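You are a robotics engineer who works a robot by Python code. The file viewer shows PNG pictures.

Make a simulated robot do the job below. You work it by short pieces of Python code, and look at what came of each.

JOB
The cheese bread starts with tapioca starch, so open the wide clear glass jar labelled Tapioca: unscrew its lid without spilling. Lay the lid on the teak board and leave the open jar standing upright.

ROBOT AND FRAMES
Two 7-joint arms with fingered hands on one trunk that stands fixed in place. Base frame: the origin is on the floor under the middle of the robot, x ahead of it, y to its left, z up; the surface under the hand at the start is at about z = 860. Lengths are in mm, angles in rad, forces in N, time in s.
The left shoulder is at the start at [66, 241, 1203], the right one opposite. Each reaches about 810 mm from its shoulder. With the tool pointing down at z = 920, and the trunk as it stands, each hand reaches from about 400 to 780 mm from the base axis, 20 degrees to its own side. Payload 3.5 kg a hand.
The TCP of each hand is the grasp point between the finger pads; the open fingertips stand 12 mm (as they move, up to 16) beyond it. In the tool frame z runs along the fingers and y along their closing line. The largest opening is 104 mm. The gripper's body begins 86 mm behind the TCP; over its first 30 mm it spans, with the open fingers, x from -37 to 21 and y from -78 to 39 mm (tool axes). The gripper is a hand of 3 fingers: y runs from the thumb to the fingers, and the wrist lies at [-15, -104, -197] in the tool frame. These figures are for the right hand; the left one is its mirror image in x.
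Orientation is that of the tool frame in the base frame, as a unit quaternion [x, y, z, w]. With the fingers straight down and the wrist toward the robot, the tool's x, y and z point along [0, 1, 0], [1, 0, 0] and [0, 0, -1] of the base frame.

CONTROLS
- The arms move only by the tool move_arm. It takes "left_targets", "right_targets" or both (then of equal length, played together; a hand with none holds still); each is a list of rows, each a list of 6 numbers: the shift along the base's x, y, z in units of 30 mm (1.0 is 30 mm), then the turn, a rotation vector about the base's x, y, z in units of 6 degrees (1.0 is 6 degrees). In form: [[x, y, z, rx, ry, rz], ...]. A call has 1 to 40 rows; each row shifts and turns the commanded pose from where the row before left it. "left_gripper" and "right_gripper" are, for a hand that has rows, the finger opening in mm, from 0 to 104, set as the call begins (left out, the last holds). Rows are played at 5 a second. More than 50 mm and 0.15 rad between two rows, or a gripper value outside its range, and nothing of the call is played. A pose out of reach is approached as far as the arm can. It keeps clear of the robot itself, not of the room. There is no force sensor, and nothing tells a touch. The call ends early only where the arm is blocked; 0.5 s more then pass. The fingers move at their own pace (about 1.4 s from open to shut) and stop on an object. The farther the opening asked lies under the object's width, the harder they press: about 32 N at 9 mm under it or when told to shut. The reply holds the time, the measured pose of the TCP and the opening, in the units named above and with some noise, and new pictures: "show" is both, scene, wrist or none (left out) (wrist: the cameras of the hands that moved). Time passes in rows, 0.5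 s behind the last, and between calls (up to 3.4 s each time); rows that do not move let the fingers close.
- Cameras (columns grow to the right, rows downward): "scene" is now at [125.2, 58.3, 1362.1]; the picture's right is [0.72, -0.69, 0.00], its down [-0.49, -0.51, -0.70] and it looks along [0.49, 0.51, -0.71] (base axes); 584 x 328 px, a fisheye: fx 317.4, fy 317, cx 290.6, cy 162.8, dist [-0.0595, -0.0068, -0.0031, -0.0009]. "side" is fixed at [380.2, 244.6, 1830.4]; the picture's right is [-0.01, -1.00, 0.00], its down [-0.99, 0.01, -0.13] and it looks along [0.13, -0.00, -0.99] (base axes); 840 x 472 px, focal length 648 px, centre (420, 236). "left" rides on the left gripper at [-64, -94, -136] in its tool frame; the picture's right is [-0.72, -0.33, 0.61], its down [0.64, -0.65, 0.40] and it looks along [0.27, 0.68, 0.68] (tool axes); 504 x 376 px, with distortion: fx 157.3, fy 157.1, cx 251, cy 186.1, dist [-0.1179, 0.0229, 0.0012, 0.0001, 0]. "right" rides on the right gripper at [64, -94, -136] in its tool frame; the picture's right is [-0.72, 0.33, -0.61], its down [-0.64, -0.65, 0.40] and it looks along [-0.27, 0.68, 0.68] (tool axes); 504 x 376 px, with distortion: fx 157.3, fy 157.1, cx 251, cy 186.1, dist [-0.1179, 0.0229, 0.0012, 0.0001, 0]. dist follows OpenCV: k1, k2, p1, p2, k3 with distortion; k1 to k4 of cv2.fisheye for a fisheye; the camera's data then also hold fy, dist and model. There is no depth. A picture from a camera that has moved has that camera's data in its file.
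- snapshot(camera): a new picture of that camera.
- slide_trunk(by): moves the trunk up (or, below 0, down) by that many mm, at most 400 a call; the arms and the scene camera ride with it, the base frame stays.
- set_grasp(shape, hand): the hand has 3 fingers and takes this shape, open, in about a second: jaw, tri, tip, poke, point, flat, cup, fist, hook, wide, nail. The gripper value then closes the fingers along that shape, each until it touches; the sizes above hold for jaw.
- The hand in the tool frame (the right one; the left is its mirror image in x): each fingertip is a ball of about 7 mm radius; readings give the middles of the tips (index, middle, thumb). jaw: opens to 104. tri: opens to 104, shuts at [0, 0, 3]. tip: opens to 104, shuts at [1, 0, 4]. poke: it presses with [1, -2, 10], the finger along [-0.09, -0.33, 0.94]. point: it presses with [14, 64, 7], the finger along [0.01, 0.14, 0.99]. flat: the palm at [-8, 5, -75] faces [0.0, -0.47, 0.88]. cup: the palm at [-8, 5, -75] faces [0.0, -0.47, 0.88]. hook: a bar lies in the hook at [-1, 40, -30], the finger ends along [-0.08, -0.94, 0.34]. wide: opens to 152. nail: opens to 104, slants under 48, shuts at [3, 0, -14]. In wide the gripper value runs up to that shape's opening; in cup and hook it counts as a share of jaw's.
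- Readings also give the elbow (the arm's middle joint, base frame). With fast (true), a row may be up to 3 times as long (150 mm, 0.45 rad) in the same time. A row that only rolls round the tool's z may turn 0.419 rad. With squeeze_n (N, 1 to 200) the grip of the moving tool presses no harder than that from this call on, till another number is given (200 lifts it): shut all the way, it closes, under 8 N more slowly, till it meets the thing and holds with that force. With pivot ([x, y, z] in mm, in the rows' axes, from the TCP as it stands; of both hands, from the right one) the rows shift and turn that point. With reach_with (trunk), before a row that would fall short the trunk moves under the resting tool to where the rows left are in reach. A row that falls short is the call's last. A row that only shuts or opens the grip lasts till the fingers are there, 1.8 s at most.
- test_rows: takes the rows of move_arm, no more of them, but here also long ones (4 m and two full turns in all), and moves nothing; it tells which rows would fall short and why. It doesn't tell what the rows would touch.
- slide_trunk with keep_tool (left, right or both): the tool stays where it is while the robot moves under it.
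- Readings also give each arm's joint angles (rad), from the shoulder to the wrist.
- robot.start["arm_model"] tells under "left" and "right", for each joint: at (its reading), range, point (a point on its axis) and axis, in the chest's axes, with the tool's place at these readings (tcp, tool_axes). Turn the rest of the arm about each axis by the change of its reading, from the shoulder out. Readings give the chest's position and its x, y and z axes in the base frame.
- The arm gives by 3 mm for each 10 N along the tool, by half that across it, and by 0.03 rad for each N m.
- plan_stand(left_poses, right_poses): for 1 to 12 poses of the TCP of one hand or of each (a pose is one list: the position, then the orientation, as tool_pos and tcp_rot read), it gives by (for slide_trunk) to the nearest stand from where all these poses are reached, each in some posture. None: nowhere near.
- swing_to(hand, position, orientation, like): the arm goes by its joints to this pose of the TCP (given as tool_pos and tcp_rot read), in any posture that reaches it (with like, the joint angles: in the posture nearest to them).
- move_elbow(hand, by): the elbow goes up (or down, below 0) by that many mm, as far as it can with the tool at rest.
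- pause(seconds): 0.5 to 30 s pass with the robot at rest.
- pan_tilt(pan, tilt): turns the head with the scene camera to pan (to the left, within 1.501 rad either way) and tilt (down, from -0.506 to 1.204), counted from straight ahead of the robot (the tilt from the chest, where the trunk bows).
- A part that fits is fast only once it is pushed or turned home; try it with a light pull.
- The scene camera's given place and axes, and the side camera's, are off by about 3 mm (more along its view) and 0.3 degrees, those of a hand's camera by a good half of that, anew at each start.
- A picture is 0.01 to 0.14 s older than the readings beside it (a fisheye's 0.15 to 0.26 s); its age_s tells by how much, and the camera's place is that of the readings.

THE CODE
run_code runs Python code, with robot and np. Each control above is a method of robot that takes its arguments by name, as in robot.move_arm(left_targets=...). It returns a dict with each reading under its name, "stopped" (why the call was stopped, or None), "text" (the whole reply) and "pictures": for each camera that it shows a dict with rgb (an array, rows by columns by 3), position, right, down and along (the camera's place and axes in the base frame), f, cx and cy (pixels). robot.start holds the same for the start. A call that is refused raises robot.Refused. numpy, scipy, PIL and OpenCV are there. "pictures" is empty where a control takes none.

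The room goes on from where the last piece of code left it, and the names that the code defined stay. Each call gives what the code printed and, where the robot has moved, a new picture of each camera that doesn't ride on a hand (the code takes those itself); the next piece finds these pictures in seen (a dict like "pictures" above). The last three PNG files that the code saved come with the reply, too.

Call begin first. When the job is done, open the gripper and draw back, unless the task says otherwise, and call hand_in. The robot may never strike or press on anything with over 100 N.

Request:
begin()

```text
The code runs in /workdir/runs/start0.
time: 0.0
left_tool_pos: [332.0, 458.6, 1155.8]
left_tcp_rot: [0.707, 0.708, 0.0, 0.0]
left_grip_width: 103.9
left_shape: jaw
left_fingertips: [[-6.3, 57.6, 2.8], [11.4, 59.6, 3.3], [0.4, -58.8, 2.2]]
left_joint angles: [0.099, 1.225, 0.956, 2.171, 1.482, -1.927, 0.328]
left_elbow: [79.9, 533.0, 1122.3]
right_tool_pos: [507.4, 42.3, 1234.8]
right_tcp_rot: [0.707, 0.707, 0.0, 0.0]
right_grip_width: 103.8
right_shape: jaw
right_fingertips: [[6.6, 58.3, 3.2], [-10.8, 58.7, 3.8], [-0.1, -59.4, 2.0]]
right_joint angles: [2.117, 0.044, -1.321, 1.356, -1.848, 1.751, -1.883]
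right_elbow: [341.3, -229.2, 1335.1]
trunk travel left (down, up): [-300.0, 454.0]
chest position: [46.1, -1.1, 1206.1]
chest axes: [[0.9919, -0.0002, -0.1273], [0.0002, 1.0, 0.0], [0.1273, 0.0, 0.9919]]
head pan, tilt: [0.805, 0.794]
at 0 s; pictures: scene, side
```

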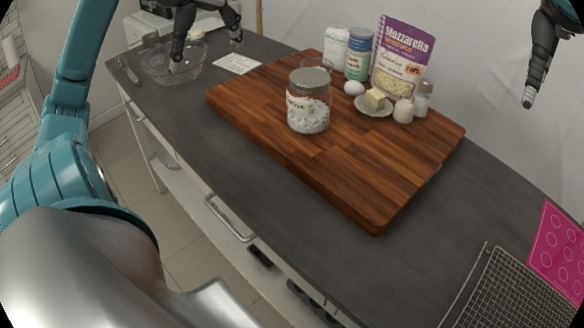

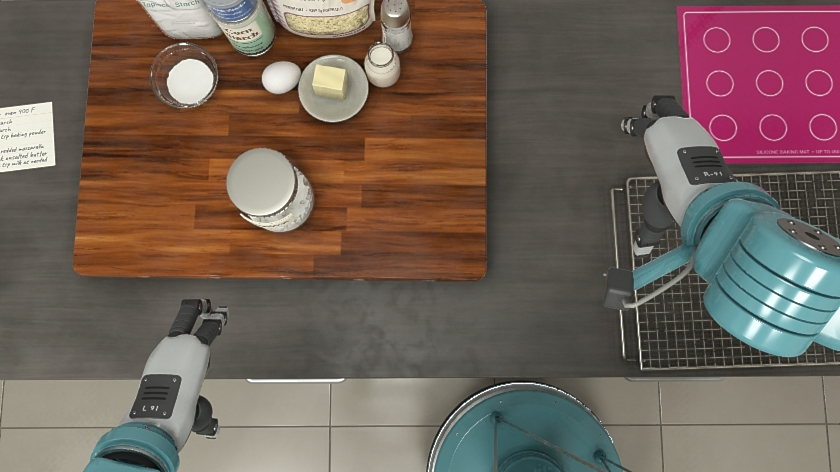

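```python
import cv2, json
from PIL import Image
st=robot.start
print(st.keys())
print(st['arm_model'])
for k,p in st['pictures'].items():
    print(k,{a:b for a,b in p.items() if a!='rgb'})
def save(p,name,box=None,s=3):
    im=Image.fromarray(p['rgb'] if isinstance(p,dict) else p)
    if box: im=im.crop(box)
    im=im.resize((int(im.width*s),int(im.height*s)),Image.LANCZOS); im.save(name)
save(st['pictures']['scene'],'a.png',(240,10,460,170),5)
save(st['pictures']['side'],'b.png',(180,110,360,270),6)
```

```text
dict_keys(['stopped', 'text', 'time', 'left_tool_pos', 'left_tcp_rot', 'left_grip_width', 'left_shape', 'left_fingertips', 'left_joint angles', 'left_elbow', 'right_tool_pos', 'right_tcp_rot', 'right_grip_width', 'right_shape', 'right_fingertips', 'right_joint angles', 'right_elbow', 'trunk travel left (down, up)', 'chest position', 'chest axes', 'head pan, tilt', 'pictures', 'arm_model'])
{'left': {'at': [0.10001, 1.22487, 0.95592, 2.17119, 1.48266, -1.92649, 0.32882], 'range': [[-1.15192, 2.96706], [-0.40143, 2.56563], [-2.56563, 2.56563], [0.03491, 2.51327], [-2.86234, 2.86234], [-2.00713, 2.00713], [-3.00197, 3.00197]], 'point': [[20.0, 173.5, 0.0], [20.0, 240.5, 0.0], [23.1, 325.6, -30.5], [44.5, 532.2, -78.1], [88.2, 532.0, 4.6], [162.3, 474.7, 169.1], [200.7, 474.7, 129.8]], 'axis': [[0.0, -1.0, 0.0], [0.995, 0.0, 0.0998], [-0.0338, -0.9407, 0.3374], [0.8669, -0.1956, -0.4585], [-0.3913, 0.3029, -0.869], [-0.2313, -0.9463, -0.2257], [-0.6987, 0.0002, 0.7154]], 'slides': [False, False, False, False, False, False, False], 'tcp': [291.0, 459.5, -13.2], 'tool_axes': [[0.0003, 1.0, 0.0001], [0.9918, -0.0003, 0.1275], [0.1275, 0.0, -0.9918]]}, 'right': {'at': [2.11691, 0.04363, -1.32087, 1.35577, -1.84795, 1.74987, -1.88286], 'range': [[-1.15192, 2.96706], [-0.40143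, 2.56563], [-2.56563, 2.56563], [0.03491, 2.51327], [-2.86234, 2.86234], [-2.00713, 2.00713], [-3.00197, 3.00197]], 'point': [[20.0, -173.5, 0.0], [20.0, -240.5, 0.0], [97.2, -244.5, 47.0], [274.8, -225.9, 163.2], [307.5, -149.6, 206.5], [324.9, 27.7, 270.6], [363.4, 27.7, 231.2]], 'axis': [[0.0, -1.0, 0.0], [0.5194, 0.0, -0.8545], [0.8537, -0.0436, 0.5189], [-0.5125, -0.2471, 0.8224], [0.0918, 0.9364, 0.3386], [-0.681, 0.3072, -0.6648], [0.6985, 0.0, -0.7156]], 'slides': [False, False, False, False, False, False, False], 'tcp': [453.6, 42.8, 88.3], 'tool_axes': [[0.0002, 1.0, 0.0001], [0.9919, -0.0002, 0.1272], [0.1272, 0.0001, -0.9919]]}}
scene {'position': array([ 125.2,   58.3, 1362.1]), 'right': array([ 0.7207, -0.6933,  0.    ]), 'down': array([-0.4944, -0.514 , -0.701 ]), 'along': array([ 0.486 ,  0.5052, -0.7132]), 'f': 317.4, 'cx': 290.6, 'cy': 162.8, 'fy': 317.0, 'dist': array([-0.0595, -0.0068, -0.0031, -0.0009]), 'model': 'fisheye', 'age_s': 0.239}
right {'position': array([ 412.3,  105.6, 1371.3]), 'right': array([ 0.3265, -0.7193,  0.6131]), 'down': array([-0.6528, -0.6407, -0.4041]), 'along': array([ 0.6835, -0.2683, -0.6789]), 'f': 157.3, 'cx': 251.0, 'cy': 186.1, 'fy': 157.1, 'dist': array([-1.179e-01,  2.290e-02,  1.200e-03,  1.000e-04,  0.000e+00]), 'model': 'radial', 'age_s': 0.028}
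left {'position': array([ 238.4,  395.5, 1292.2]), 'right': array([-0.3263, -0.7179, -0.615 ]), 'down': array([-0.6531,  0.6415, -0.4024]), 'along': array([ 0.6833,  0.2703, -0.6782]), 'f': 157.3, 'cx': 251.0, 'cy': 186.1, 'fy': 157.1, 'dist': array([-1.179e-01,  2.290e-02,  1.200e-03,  1.000e-04,  0.000e+00]), 'model': 'radial', 'age_s': 0.031}
side {'position': array([ 380.2,  244.6, 1830.4]), 'right': array([-0.0052, -1.    ,  0.    ]), 'down': array([-0.9911,  0.0052, -0.1331]), 'along': array([ 1.331e-01, -7.000e-04, -9.911e-01]), 'f': 648.4, 'cx': 420.0, 'cy': 236.0, 'age_s': 0.119}
at 0 s; pictures: a.png, b.png
```

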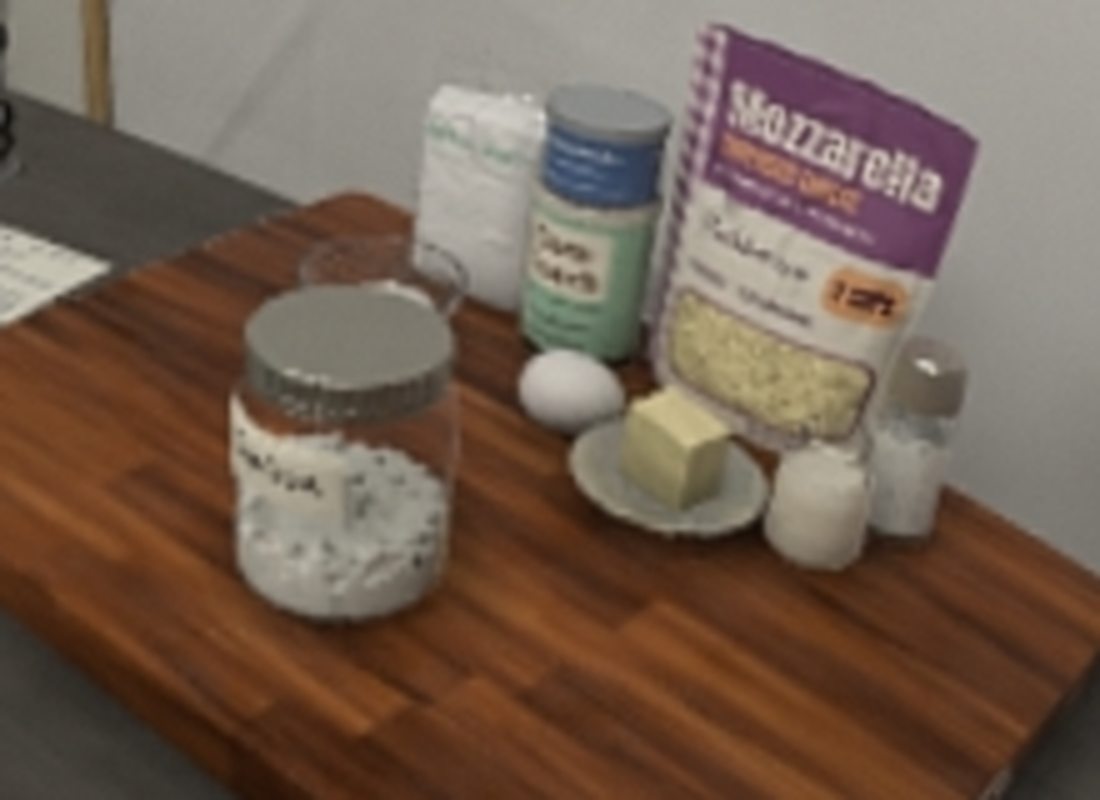

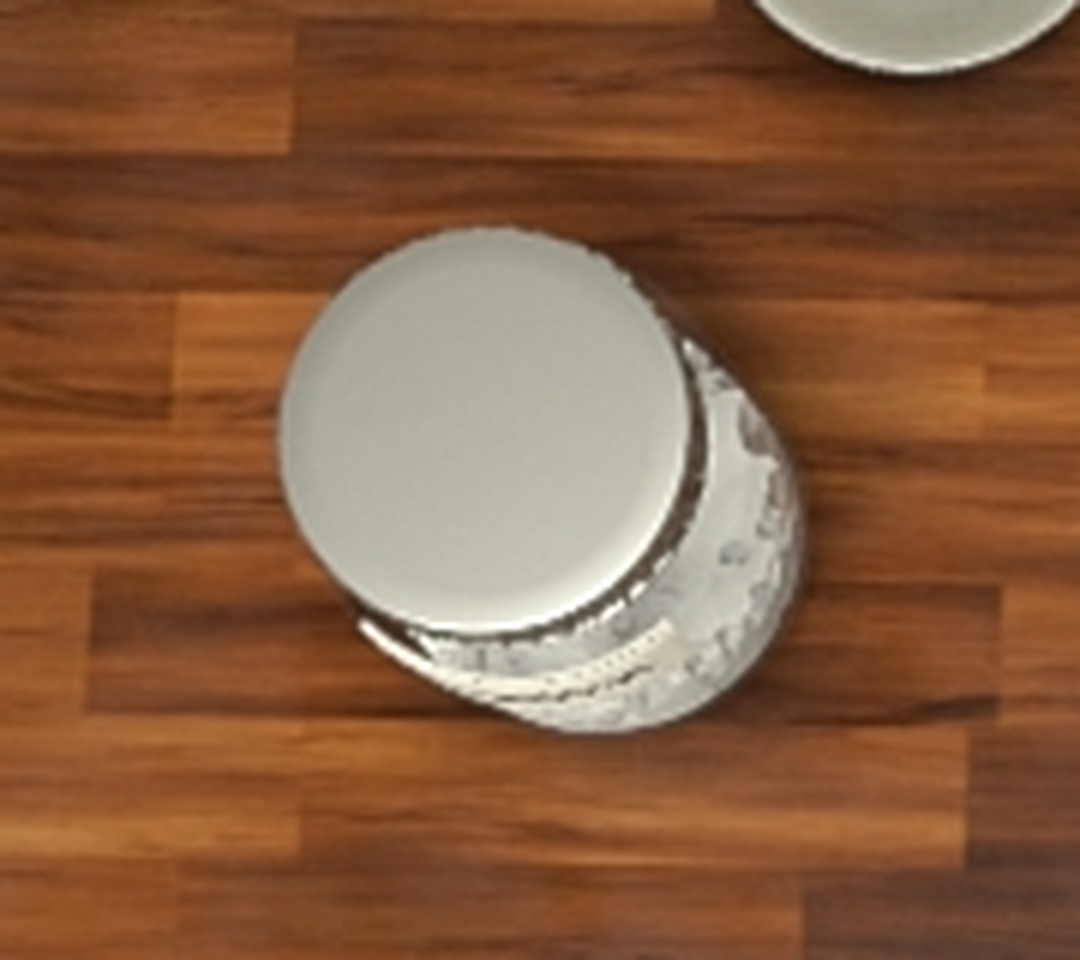

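```python
def ray(p,u,v):
    K=np.array([[p['f'],0,p['cx']],[0,p.get('fy',p['f']),p['cy']],[0,0,1.]])
    pt=np.array([[[u,v]]],float)
    m=p.get('model')
    if m=='fisheye': n=cv2.fisheye.undistortPoints(pt,K,np.array(p['dist']))[0,0]
    elif m=='radial': n=cv2.undistortPointsIter(pt,K,np.array(p['dist']),None,None,(3,100,1e-9))[0,0]
    else: n=np.array([(u-p['cx'])/p['f'],(v-p['cy'])/p['f']])
    d=n[0]*np.array(p['right'])+n[1]*np.array(p['down'])+np.array(p['along'])
    return np.array(p['position']),d/np.linalg.norm(d)
def proj(p,X):
    X=np.atleast_2d(np.array(X,float))-p['position']
    c=np.stack([X@p['right'],X@p['down'],X@p['along']],1)
    K=np.array([[p['f'],0,p['cx']],[0,p.get('fy',p['f']),p['cy']],[0,0,1.]])
    m=p.get('model')
    if m=='fisheye': return cv2.fisheye.projectPoints(c[None],np.zeros(3),np.zeros(3),K,np.array(p['dist']))[0][0]
    if m=='radial': return cv2.projectPoints(c,np.zeros(3),np.zeros(3),K,np.array(p['dist']))[0][:,0]
    return np.stack([c[:,0]/c[:,2]*p['f']+p['cx'],c[:,1]/c[:,2]*p['f']+p['cy']],1)
def onz(p,u,v,z):
    o,d=ray(p,u,v); return o+d*(z-o[2])/d[2]
def tri(*rs):
    A=np.zeros((3,3));b=np.zeros(3)
    for o,d in rs:
        M=np.eye(3)-np.outer(d,d);A+=M;b+=M@o
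    X=np.linalg.solve(A,b)
    return X,[np.linalg.norm(np.cross(X-o,d)) for o,d in rs]
np.set_printoptions(precision=2,suppress=True)
sc=st['pictures']['scene'];sd=st['pictures']['side']
X,e=tri(ray(sc,240+350/5-.5,10+337/5-.5),ray(sd,180+485/6-.5,110+430/6-.5));print('lid',X,e)
print(onz(sd,180+279/6,110+430/6,X[2]),onz(sd,180+690/6,110+430/6,X[2]))
print('board corner',tri(ray(sc,378,228),ray(sd,485,277)))
print('board corner',tri(ray(sc,206,94),ray(sd,74,272)))
save(st['pictures']['left'],'a.png',None,2.5)
save(st['pictures']['right'],'b.png',None,2.5)
save(sc,'c.png',None,2.5)
```

```text
lid [ 557.15  446.9  1028.94] [np.float64(2.3600003105989145), np.float64(2.3600003105989624)]
[ 558.25  487.74 1028.94] [ 557.8   401.34 1028.94]
board corner (array([442.28, 156.52, 900.58]), [np.float64(6.216909935039185), np.float64(6.216909935039172)])
board corner (array([456.28, 741.01, 899.67]), [np.float64(0.913091030557337), np.float64(0.9130910305571993)])
at 0 s; pictures: a.png, b.png, c.png
```

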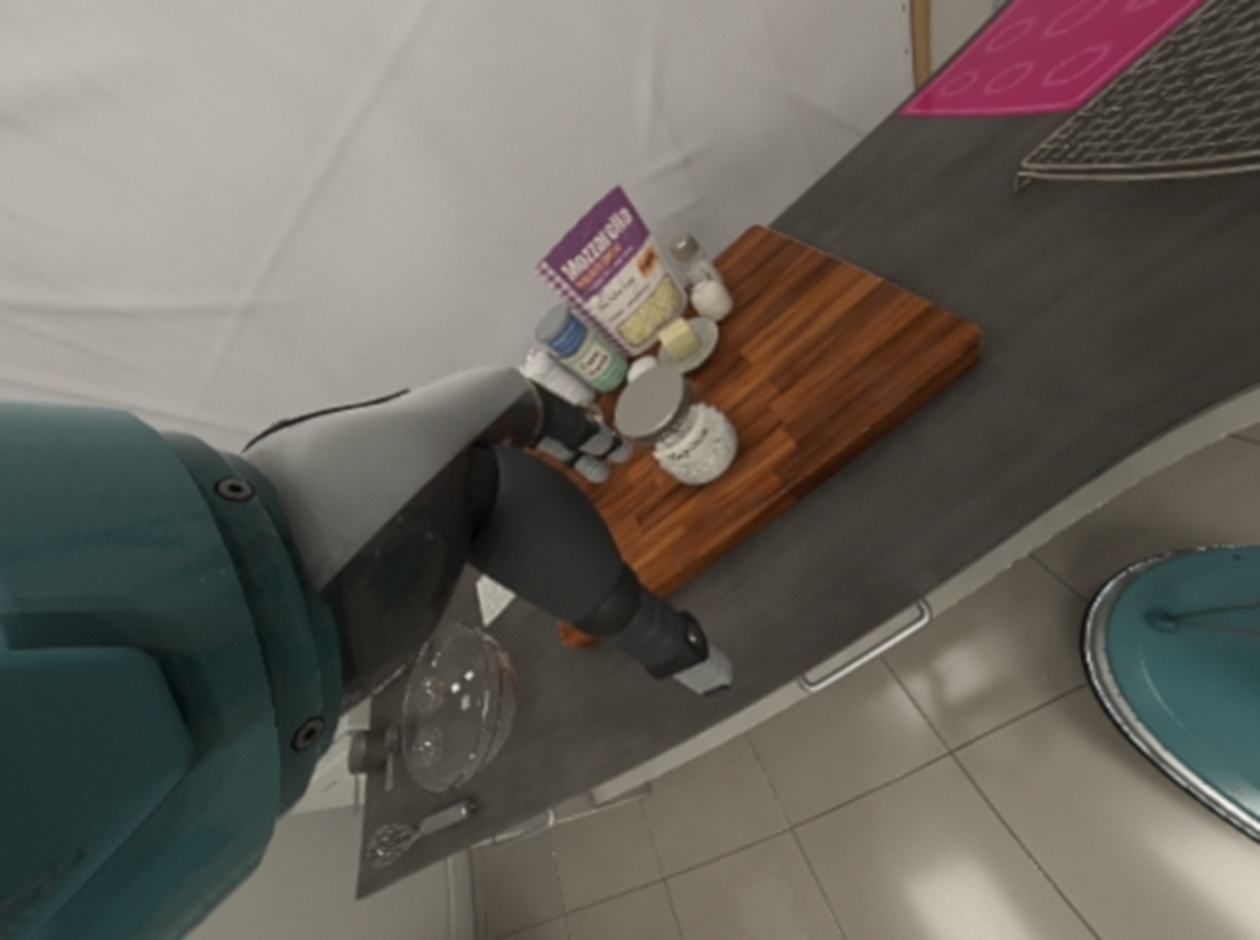

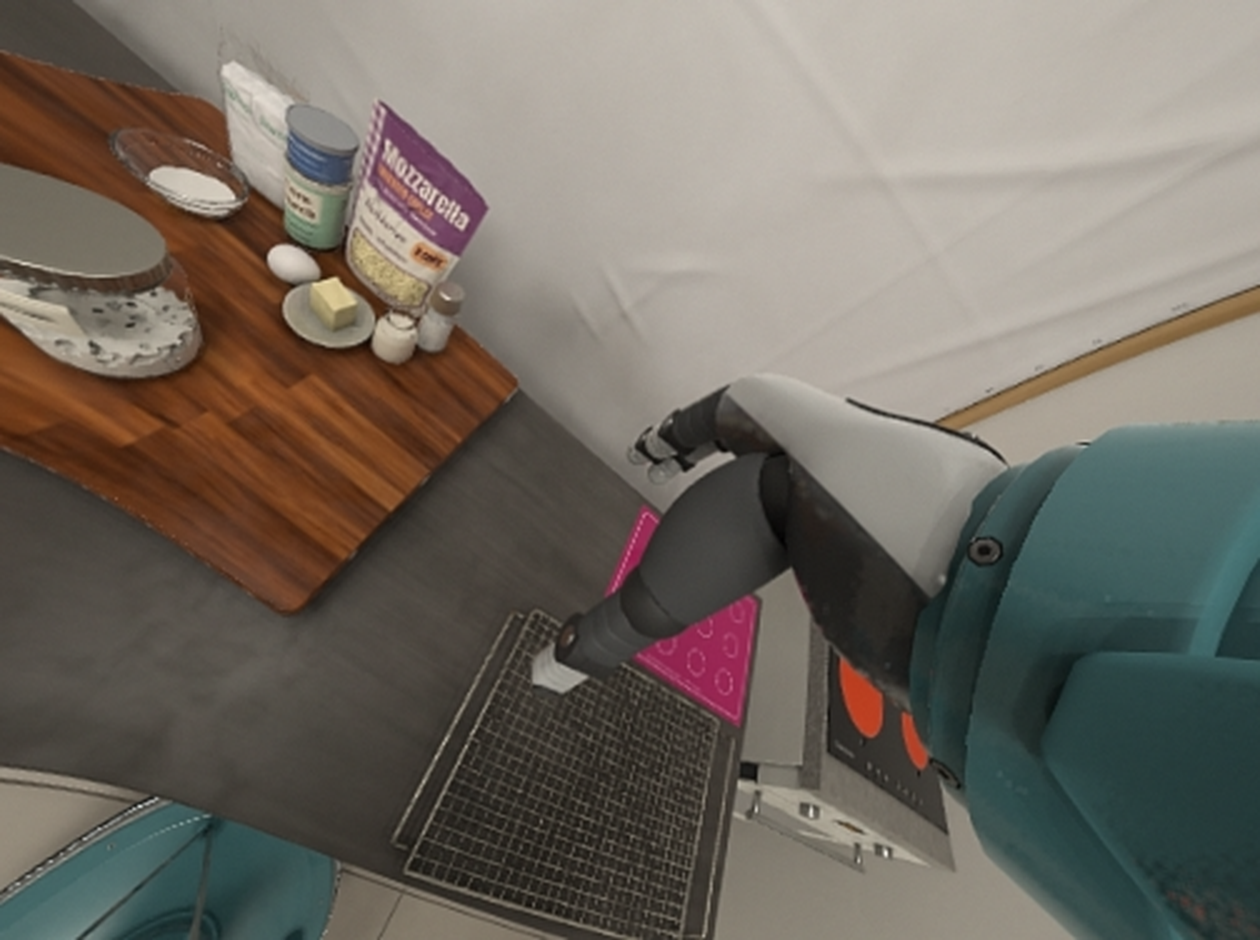

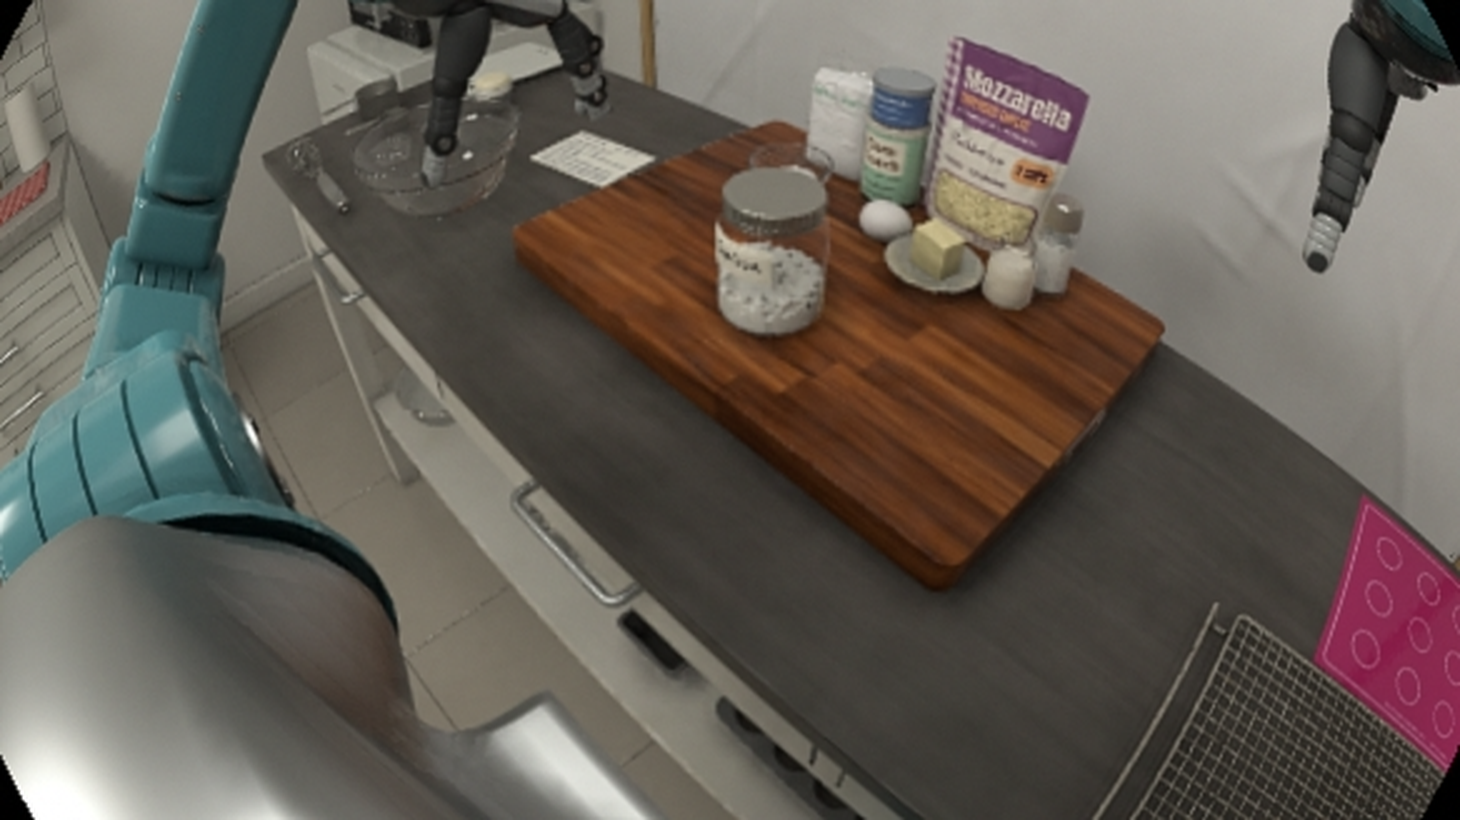

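```python
from scipy.spatial.transform import Rotation as Rot
from PIL import ImageDraw
def circ(c,r,z,n=72):
    a=np.linspace(0,2*np.pi,n);return np.stack([c[0]+r*np.cos(a),c[1]+r*np.sin(a),np.full(n,z)],1)
def overlay(p,curves,ctr,half,s):
    u,v=proj(p,ctr)[0];box=(int(u-half),int(v-half),int(u-half)+2*half,int(v-half)+2*half)
    im=Image.fromarray(p['rgb']).crop(box).resize((2*half*s,2*half*s),Image.BICUBIC);d=ImageDraw.Draw(im)
    for c,col in curves:
        q=(proj(p,c)-box[:2]+.5)*s
        for a in q: d.ellipse([a[0]-1,a[1]-1,a[0]+1,a[1]+1],fill=col)
    return im
def tile(ims,name):
    W=sum(i.width for i in ims);H=max(i.height for i in ims);o=Image.new('RGB',(W,H));x=0
    for i in ims:o.paste(i,(x,0));x+=i.width
    o.save(name)
J=np.array([557,445.])
cv=[(circ(J,43,1029),'red'),(circ(J,43,1012),'yellow'),(circ(J,46,903),'cyan'),(circ(J,46,990),'lime')]
P=st['pictures']
tile([overlay(P['scene'],cv,[*J,965],50,7),overlay(P['side'],cv,[*J,965],58,6)],'a.png')
tile([overlay(P['left'],cv,[*J,965],35,10),overlay(P['right'],cv,[*J,965],58,6)],'b.png')
def Rdown(yaw):  # yaw: direction of tool y (thumb->fingers)
    return Rot.from_euler('z',yaw,degrees=True)*Rot.from_matrix(np.array([[0,1,0],[1,0,0],[0,0,-1.]]).T)
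def Rside(hand,az,tilt):
    a,t=np.radians([az,tilt]);z=np.array([np.cos(a)*np.cos(t),np.sin(a)*np.cos(t),-np.sin(t)])
    y=np.array([np.sin(a),-np.cos(a),0])*(1 if hand=='right' else -1)
    return Rot.from_matrix(np.stack([np.cross(y,z),y,z],1))
def pose(p,R): return [float(x) for x in p]+[float(x) for x in R.as_quat()]
for az in (70,80,90,100):
    for t in (10,20):
        try:
            r=robot.plan_stand(right_poses=[pose([557,445,955],Rside('right',az,t))],left_poses=[pose([557,445,1020],Rdown(y)) for y in (-40,)])
            print(az,t,r['text'])
        except Exception as e: print(az,t,e)
```

```text
70 10 by: None
70 20 by: None
80 10 by: None
80 20 by: None
90 10 by: None
90 20 by: None
100 10 by: None
100 20 by: None
at 0 s; pictures: scene, side, a.png, b.png
```

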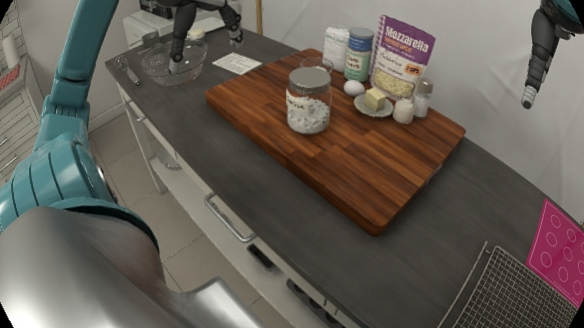

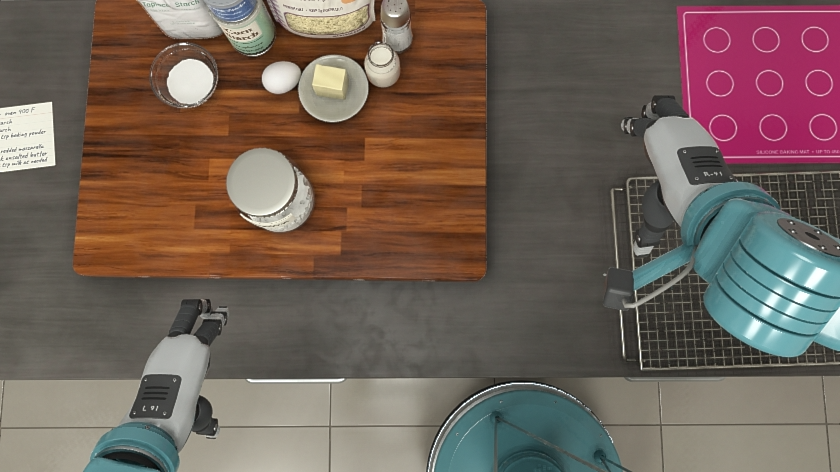

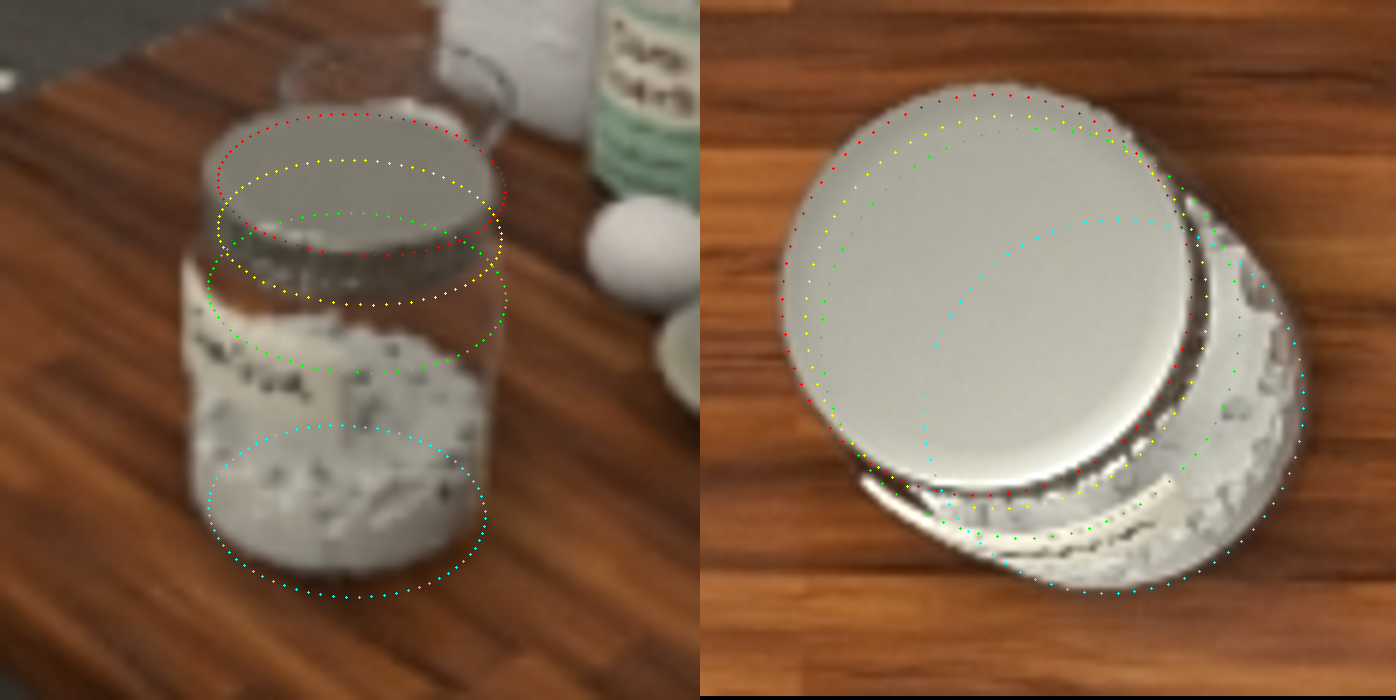

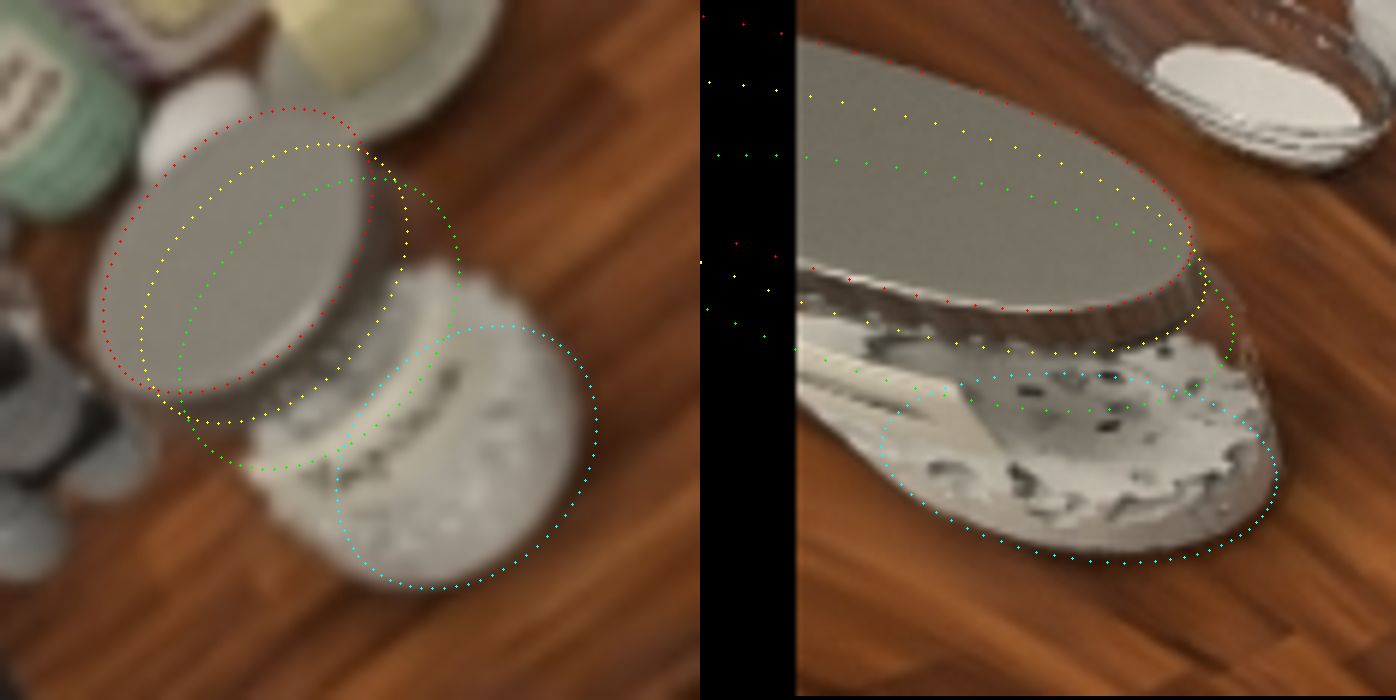

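```python
from scipy.optimize import least_squares
AM=st['arm_model']
def fk(h,q,chest=None):
    m=AM[h];R=np.eye(3);t=np.zeros(3);pts=[]
    for i in range(7):
        p=np.array(m['point'][i]);a=np.array(m['axis'][i]);a=a/np.linalg.norm(a)
        pts.append(R@p+t)
        Ri=Rot.from_rotvec(a*(q[i]-m['at'][i])).as_matrix()
        t=t+R@(p-Ri@p);R=R@Ri
    cp,ca=chest or CH
    C=np.array(ca).T
    return C@(R@np.array(m['tcp'])+t)+cp, C@R@np.array(m['tool_axes']).T,[C@p+cp for p in pts]
CH=(np.array(st['chest position']),st['chest axes'])
for h in('left','right'): print(fk(h,st[h+'_joint angles'])[:2], st[h+'_tool_pos'])
print(np.array(AM['left']['tool_axes']))
```

```text
(array([ 333.06,  458.57, 1155.7 ]), array([[ 0.,  1., -0.],
       [ 1., -0.,  0.],
       [ 0., -0., -1.]])) [332.0, 458.6, 1155.8]
(array([ 507.28,   41.22, 1235.93]), array([[ 0.,  1., -0.],
       [ 1., -0., -0.],
       [-0., -0., -1.]])) [507.4, 42.3, 1234.8]
[[ 0.    1.    0.  ]
 [ 0.99 -0.    0.13]
 [ 0.13  0.   -0.99]]
at 0 s; pictures: none, as the robot has not moved
```

```python
def ik(h,p,R,q0,chest=None,w=0.02):
    rg=np.array(AM[h]['range']);lo=rg[:,0]+.05;hi=rg[:,1]-.05
    q0=np.clip(q0,lo+1e-3,hi-1e-3);Rm=R.as_matrix()
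    def f(q):
        a,b,_=fk(h,q,chest)
        return np.r_[(a-p)/100,2*Rot.from_matrix(b@Rm.T).as_rotvec(),w*(q-q0)]
    s=least_squares(f,q0,bounds=(lo,hi),max_nfev=40)
    return s.x,np.linalg.norm(s.fun[:6])*100
qL=np.array(st['left_joint angles']);qR=np.array(st['right_joint angles'])
def show(h,p,R,q0):
    q,e=ik(h,np.array(p,float),R,q0);return q,e,fk(h,q)[2][3]
print('right top')
for P_ in ([510,215,1020],):
    q=qR
    for y in (0,20,40,60,80,100,120):
        q,e,el=show('right',P_,Rdown(y),q);print(P_,y,q,round(e,1),el)
print('left top')
for P_ in ([520,280,1020],):
    for ys in ((0,20,40,60),(0,-20,-40,-60,-80,-100,-120)):
      q=qL
      for y in ys:
        q,e,el=show('left',P_,Rdown(y),q);print(P_,y,q,round(e,1),el)
print('right side')
for P_ in ([520,250,955],[520,300,955],[540,330,955]):
    for az in (70,90):
        q,e,el=show('right',P_,Rside('right',az,15),np.array([.8,.3,-.5,1.2,0,0,0]));print(P_,az,q,round(e,1),el)
print('left side')
for P_,az in (([558,447,955],-30),([558,447,955],-50),([510,215,955],-50),([510,215,955],-70)):
        q,e,el=show('left',P_,Rside('left',az,15),np.array([.1,.5,.5,1.8,0,0,0]));print(P_,az,q,round(e,1),el)
```

```text
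right top
[510, 215, 1020] 0 [ 1.73 -0.35 -1.57  1.11 -2.2   1.41 -1.65] 25.6 [ 339.09 -110.94 1211.36]
[510, 215, 1020] 20 [ 1.73 -0.35 -1.57  1.05 -2.12  1.25 -2.  ] 4.8 [ 339.04 -110.94 1213.13]
[510, 215, 1020] 40 [ 1.7  -0.29 -1.52  1.04 -2.01  1.11 -2.42] 0.0 [ 346.48 -127.42 1205.58]
[510, 215, 1020] 60 [ 1.64 -0.27 -1.42  0.96 -1.83  1.04 -2.94] 0.0 [ 348.75 -133.71 1192.47]
[510, 215, 1020] 80 [ 1.85 -0.17 -1.77  1.21 -1.57  0.71 -2.95] 46.1 [ 356.15 -164.29 1242.85]
[510, 215, 1020] 100 [ 2.03 -0.15 -2.03  1.4  -1.57  0.37 -2.95] 93.6 [ 348.42 -170.8  1286.85]
[510, 215, 1020] 120 [ 2.06 -0.35 -2.47  0.82 -2.81 -0.95 -1.71] 58.7 [ 333.12 -121.17 1280.09]
left top
[520, 280, 1020] 0 [ 0.83  0.67 -0.31  2.03  0.67 -1.8   0.53] 0.2 [ 242.52  419.58 1035.74]
[520, 280, 1020] 20 [ 0.9   0.64 -0.44  2.05  0.49 -1.96  0.87] 0.0 [ 258.41  408.64 1041.93]
[520, 280, 1020] 40 [ 1.29  0.81 -1.01  1.99  0.72 -1.96  1.51] 0.1 [ 278.23  442.12 1128.42]
[520, 280, 1020] 60 [ 1.67  0.78 -1.48  1.87  0.99 -1.96  2.  ] 0.1 [ 301.09  430.42 1198.5 ]
[520, 280, 1020] 0 [ 0.83  0.67 -0.31  2.03  0.67 -1.8   0.53] 0.2 [ 242.52  419.58 1035.74]
[520, 280, 1020] -20 [ 0.81  0.71 -0.24  1.95  0.91 -1.68  0.18] 0.0 [ 235.34  429.63 1039.47]
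[520, 280, 1020] -40 [ 0.84  0.71 -0.22  1.82  1.12 -1.66 -0.2 ] 0.0 [ 240.57  430.16 1045.68]
[520, 280, 1020] -60 [ 0.92  0.68 -0.23  1.64  1.3  -1.73 -0.57] 0.0 [ 256.63  422.99 1056.1 ]
[520, 280, 1020] -80 [ 1.03  0.63 -0.29  1.44  1.41 -1.87 -0.92] 0.0 [ 278.9   410.13 1071.99]
[520, 280, 1020] -100 [ 1.19  0.62 -0.48  1.23  1.54 -1.96 -1.25] 0.0 [ 299.09  404.27 1102.22]
[520, 280, 1020] -120 [ 1.43  0.65 -0.93  1.02  1.8  -1.96 -1.62] 0.1 [ 315.86  403.21 1153.34]
right side
[520, 250, 955] 70 [ 0.51 -0.35 -0.86  1.3  -0.62 -0.57  2.11] 0.2 [ 186.66 -117.45  955.  ]
[520, 250, 955] 90 [ 0.55 -0.35 -0.61  1.24  0.46 -0.47  0.93] 0.0 [ 201.67 -122.3   960.43]
[520, 300, 955] 70 [ 0.92 -0.35 -1.37  1.03 -0.57 -0.77  2.78] 0.6 [ 265.29 -111.48 1016.25]
[520, 300, 955] 90 [ 0.77 -0.35 -0.91  1.    0.18 -0.3   1.54] 0.2 [ 245.18 -116.62  993.77]
[540, 330, 955] 70 [ 1.11 -0.35 -1.56  0.96 -0.41 -0.72  2.95] 27.4 [ 293.3  -110.93 1051.96]
[540, 330, 955] 90 [ 1.16 -0.35 -1.53  0.77 -0.43 -0.25  2.95] 10.2 [ 301.51 -110.95 1065.03]
left side
[558, 447, 955] -30 [ 0.19  0.19  0.57  1.8   0.76 -0.71  0.83] 0.0 [108.86 312.77 912.74]
[558, 447, 955] -50 [ 0.27  0.4   0.59  1.52  1.31 -0.93  0.39] 0.1 [128.5  370.64 937.73]
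[510, 215, 955] -50 [-0.03 -0.02  0.22  2.16  0.64 -0.76  0.84] 0.0 [ 46.04 241.14 901.24]
[510, 215, 955] -70 [ 0.06  0.37  0.15  1.96  1.23 -0.77  0.63] 0.0 [ 74.2  353.17 922.87]
at 0 s; pictures: none, as the robot has not moved
```

```python
last=dict(st)
cmd={h:[np.array(st[h+'_tool_pos'],float),Rdown(0)] for h in('left','right')}
def upd(r):
    global CH
    for k,v in r.items():
        if k not in('pictures',): last[k]=v
    CH=(np.array(last['chest position']),last['chest axes'])
    return r
def meas(h): return np.array(last[h+'_tool_pos'],float),Rot.from_quat(last[h+'_tcp_rot'])
def rep(h):
    p,R=meas(h)
    print(h,'t',last['time'],'pos',p,'dpos',p-cmd[h][0],'drot',np.degrees((R*cmd[h][1].inv()).as_rotvec()),'grip',last[h+'_grip_width'],'\n   q',last[h+'_joint angles'],'elbow',last[h+'_elbow'],'stopped',last['stopped'])
def rows_to(p0,R0,p,R,step,astep):
    d=np.array(p,float)-p0;rv=np.degrees((R*R0.inv()).as_rotvec())
    n=int(max(1,np.ceil(np.linalg.norm(d)/step),np.ceil(np.linalg.norm(rv)/astep)))
    return [[float(x) for x in np.r_[d/n/30,rv/n/6]] for _ in range(n)]
def go(h,p=None,R=None,step=20,astep=5,grip=None,test=False,hold=0,**kw):
    p0,R0=cmd[h];p=p0 if p is None else np.array(p,float);R=R0 if R is None else R
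    rows=rows_to(p0,R0,p,R,step,astep)+[[0.]*6]*hold
    if test: return robot.test_rows(**{h+'_targets':rows})['text']
    a={h+'_targets':rows}
    if grip is not None:a[h+'_gripper']=grip
    r=upd(robot.move_arm(**a,**kw));cmd[h]=[p.copy(),R];rep(h)
    if r['stopped']: print(r['text']); raise RuntimeError('stopped')
    return r
def snap(c): return robot.snapshot(camera=c)['pictures'][c]
print(go('left',[558,447,1085],test=True))
r=go('left',[558,447,1085]);print(r['text'])
P={c:snap(c) for c in('left','scene','side')}
J=np.array([558,447.])
def jarcv(J,top=1030): return [(circ(J,43.5,top),'red'),(circ(J,43.5,top-17),'yellow'),(circ(J,48.5,910),'cyan'),(circ(J,48.5,990),'lime')]
tile([overlay(P['left'],jarcv(J),[*J,990],70,6),overlay(P['scene'],jarcv(J),[*J,1000],60,7)],'a.png')
```

```text
every row is in reach
left fingertips at the last pose, as now bent (base frame): [[616.0, 442.0, 1082.0], [617.0, 459.0, 1081.0], [499.0, 448.0, 1083.0]]
left t 3.0 pos [ 557.3  448.1 1084.8] dpos [-0.7  1.1 -0.2] drot [0.   0.   0.08] grip 103.6 
   q [-0.559, 2.033, 0.604, 1.555, 1.731, -0.829, 0.328] elbow [177.8, 501.4, 1305.5] stopped None
time: 3.0
left_tool_pos: [557.3, 448.1, 1084.8]
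left_tcp_rot: [0.707, 0.708, 0.0, 0.0]
left_grip_width: 103.6
left_shape: jaw
left_fingertips: [[-6.3, 57.6, 2.8], [11.4, 59.6, 3.3], [0.4, -58.8, 2.2]]
left_joint angles: [-0.559, 2.033, 0.604, 1.555, 1.731, -0.829, 0.328]
left_elbow: [177.8, 501.4, 1305.5]
right_tool_pos: [507.1, 42.5, 1235.0]
right_tcp_rot: [0.707, 0.707, 0.0, 0.0]
right_grip_width: 103.8
right_shape: jaw
right_fingertips: [[6.6, 58.3, 3.2], [-10.8, 58.7, 3.8], [-0.1, -59.4, 2.0]]
right_joint angles: [2.112, 0.045, -1.325, 1.36, -1.85, 1.747, -1.88]
right_elbow: [340.2, -226.6, 1333.2]
left joints allow a turn about the tool's z of: [1.222, -2.094]
trunk travel left (down, up): [-300.0, 454.0]
chest position: [44.8, -0.0, 1209.6]
chest axes: [[0.9921, -0.0001, -0.1252], [0.0, 1.0, -0.0001], [0.1252, 0.0001, 0.9921]]
head pan, tilt: [0.805, 0.794]
at 3 s; pictures: scene, side, a.png
```

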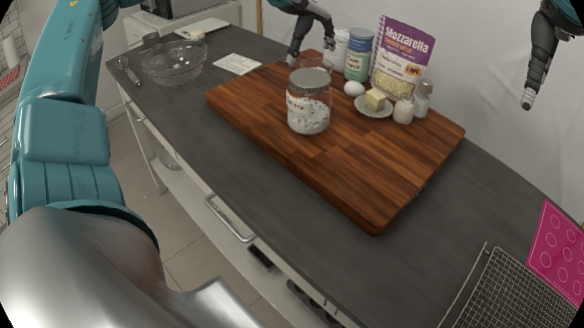

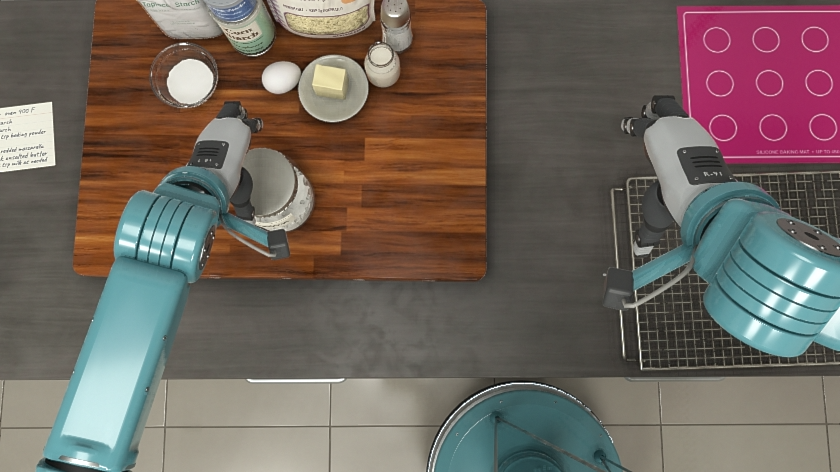

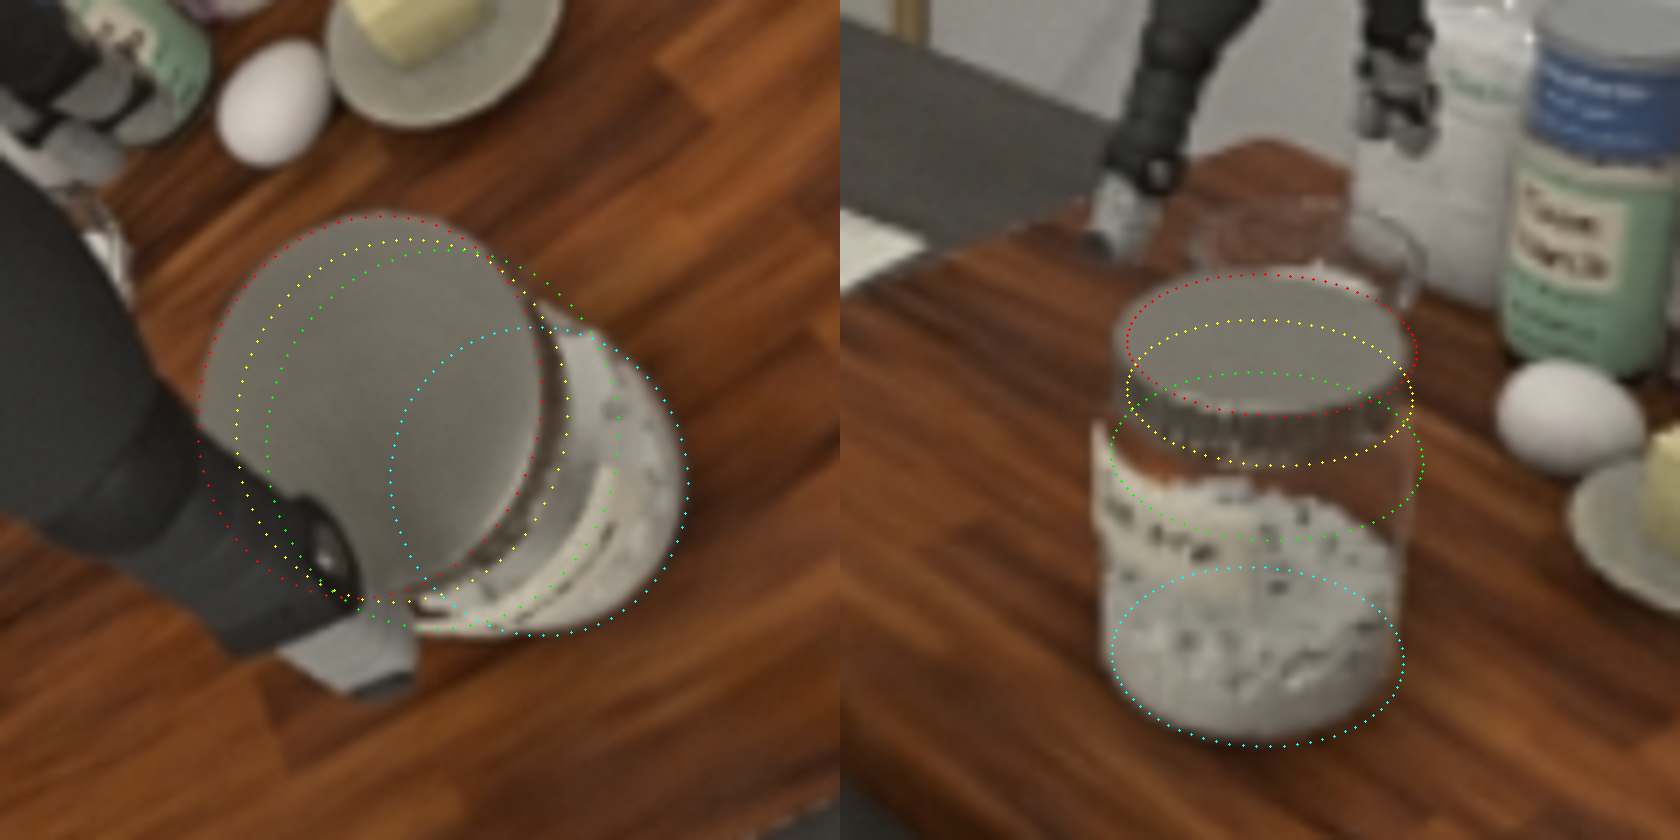

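```python
cmd['left'][0]+=np.array([-0.4,0.8,-0.1])
go('left',[558.5,445.5,1045],step=12)
go('left',[558.5,445.5,1026],step=6)
P={c:snap(c) for c in('left','scene','side','right')}
tile([overlay(P['left'],jarcv(J),[*J,1010],80,5),overlay(P['scene'],jarcv(J),[*J,1000],60,7)],'a.png')
```

```text
left t 4.1 pos [ 558.5  442.5 1044.6] dpos [ 0.  -3.  -0.4] drot [0.   0.   0.08] grip 103.6 
   q [-0.627, 2.028, 0.567, 1.59, 1.665, -0.723, 0.393] elbow [182.5, 503.2, 1296.9] stopped None
left t 5.2 pos [ 559.   445.  1025.6] dpos [ 0.5 -0.5 -0.4] drot [0.   0.   0.08] grip 103.6 
   q [-0.665, 2.03, 0.553, 1.592, 1.641, -0.675, 0.414] elbow [187.9, 505.8, 1291.4] stopped None
at 5 s; pictures: scene, side, a.png
```

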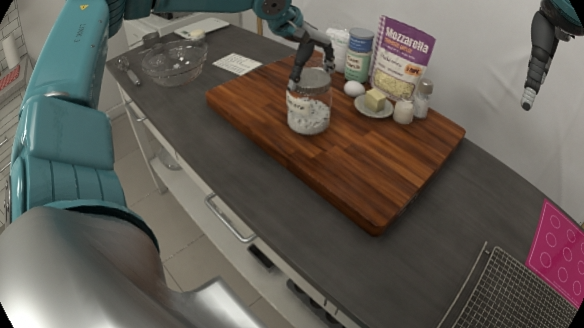

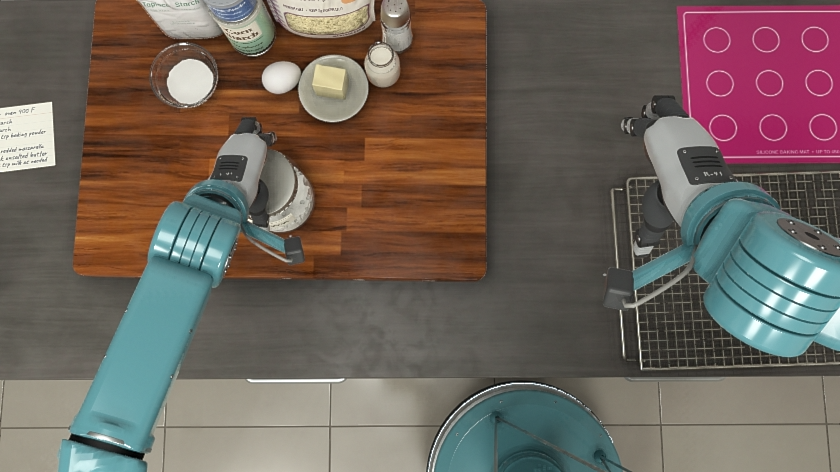

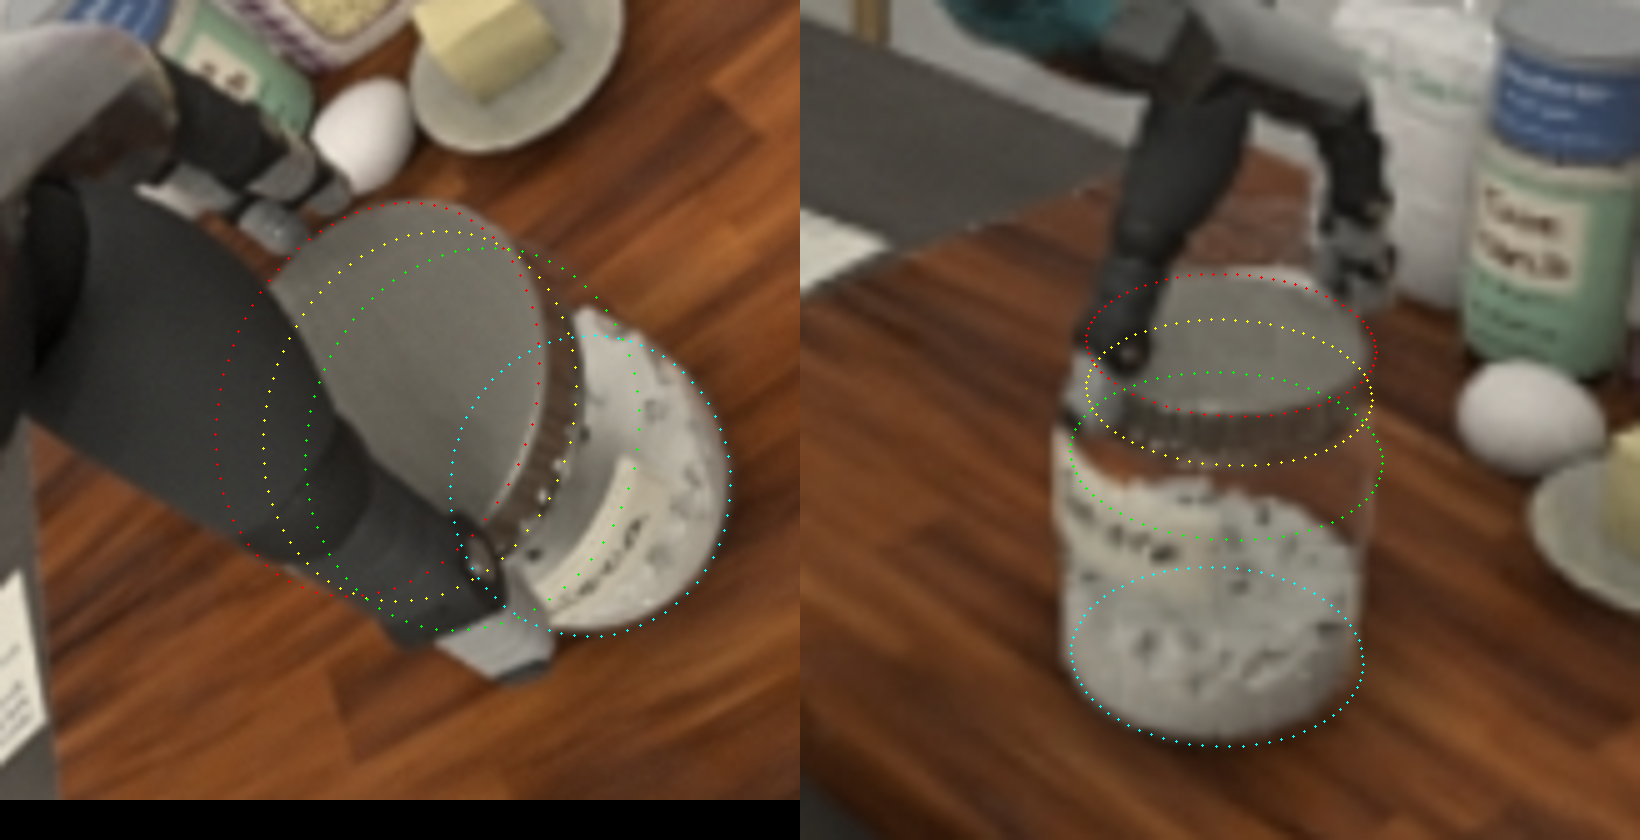

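```python
go('left',[558.5,445.5,1024],hold=1)
r=go('left',grip=74,hold=3);print(r['left_fingertips'])
P={c:snap(c) for c in('left','scene')}
tile([overlay(P['left'],jarcv(J),[*J,1010],80,5),overlay(P['scene'],jarcv(J),[*J,1000],60,7)],'a.png')
```

```text
left t 5.7 pos [ 560.   443.9 1023.3] dpos [ 1.5 -1.6 -0.7] drot [0.   0.   0.08] grip 103.6 
   q [-0.672, 2.033, 0.553, 1.59, 1.637, -0.668, 0.419] elbow [188.5, 503.6, 1295.5] stopped None
left t 7.7 pos [ 559.9  443.7 1023.2] dpos [ 1.4 -1.8 -0.8] drot [0.   0.   0.08] grip 80.9 
   q [-0.672, 2.033, 0.552, 1.592, 1.637, -0.667, 0.421] elbow [188.5, 503.6, 1295.5] stopped None
[[-7.7, 46.5, 4.1], [11.3, 48.0, 3.7], [-1.1, -48.0, 3.5]]
at 8 s; pictures: scene, side, a.png
```

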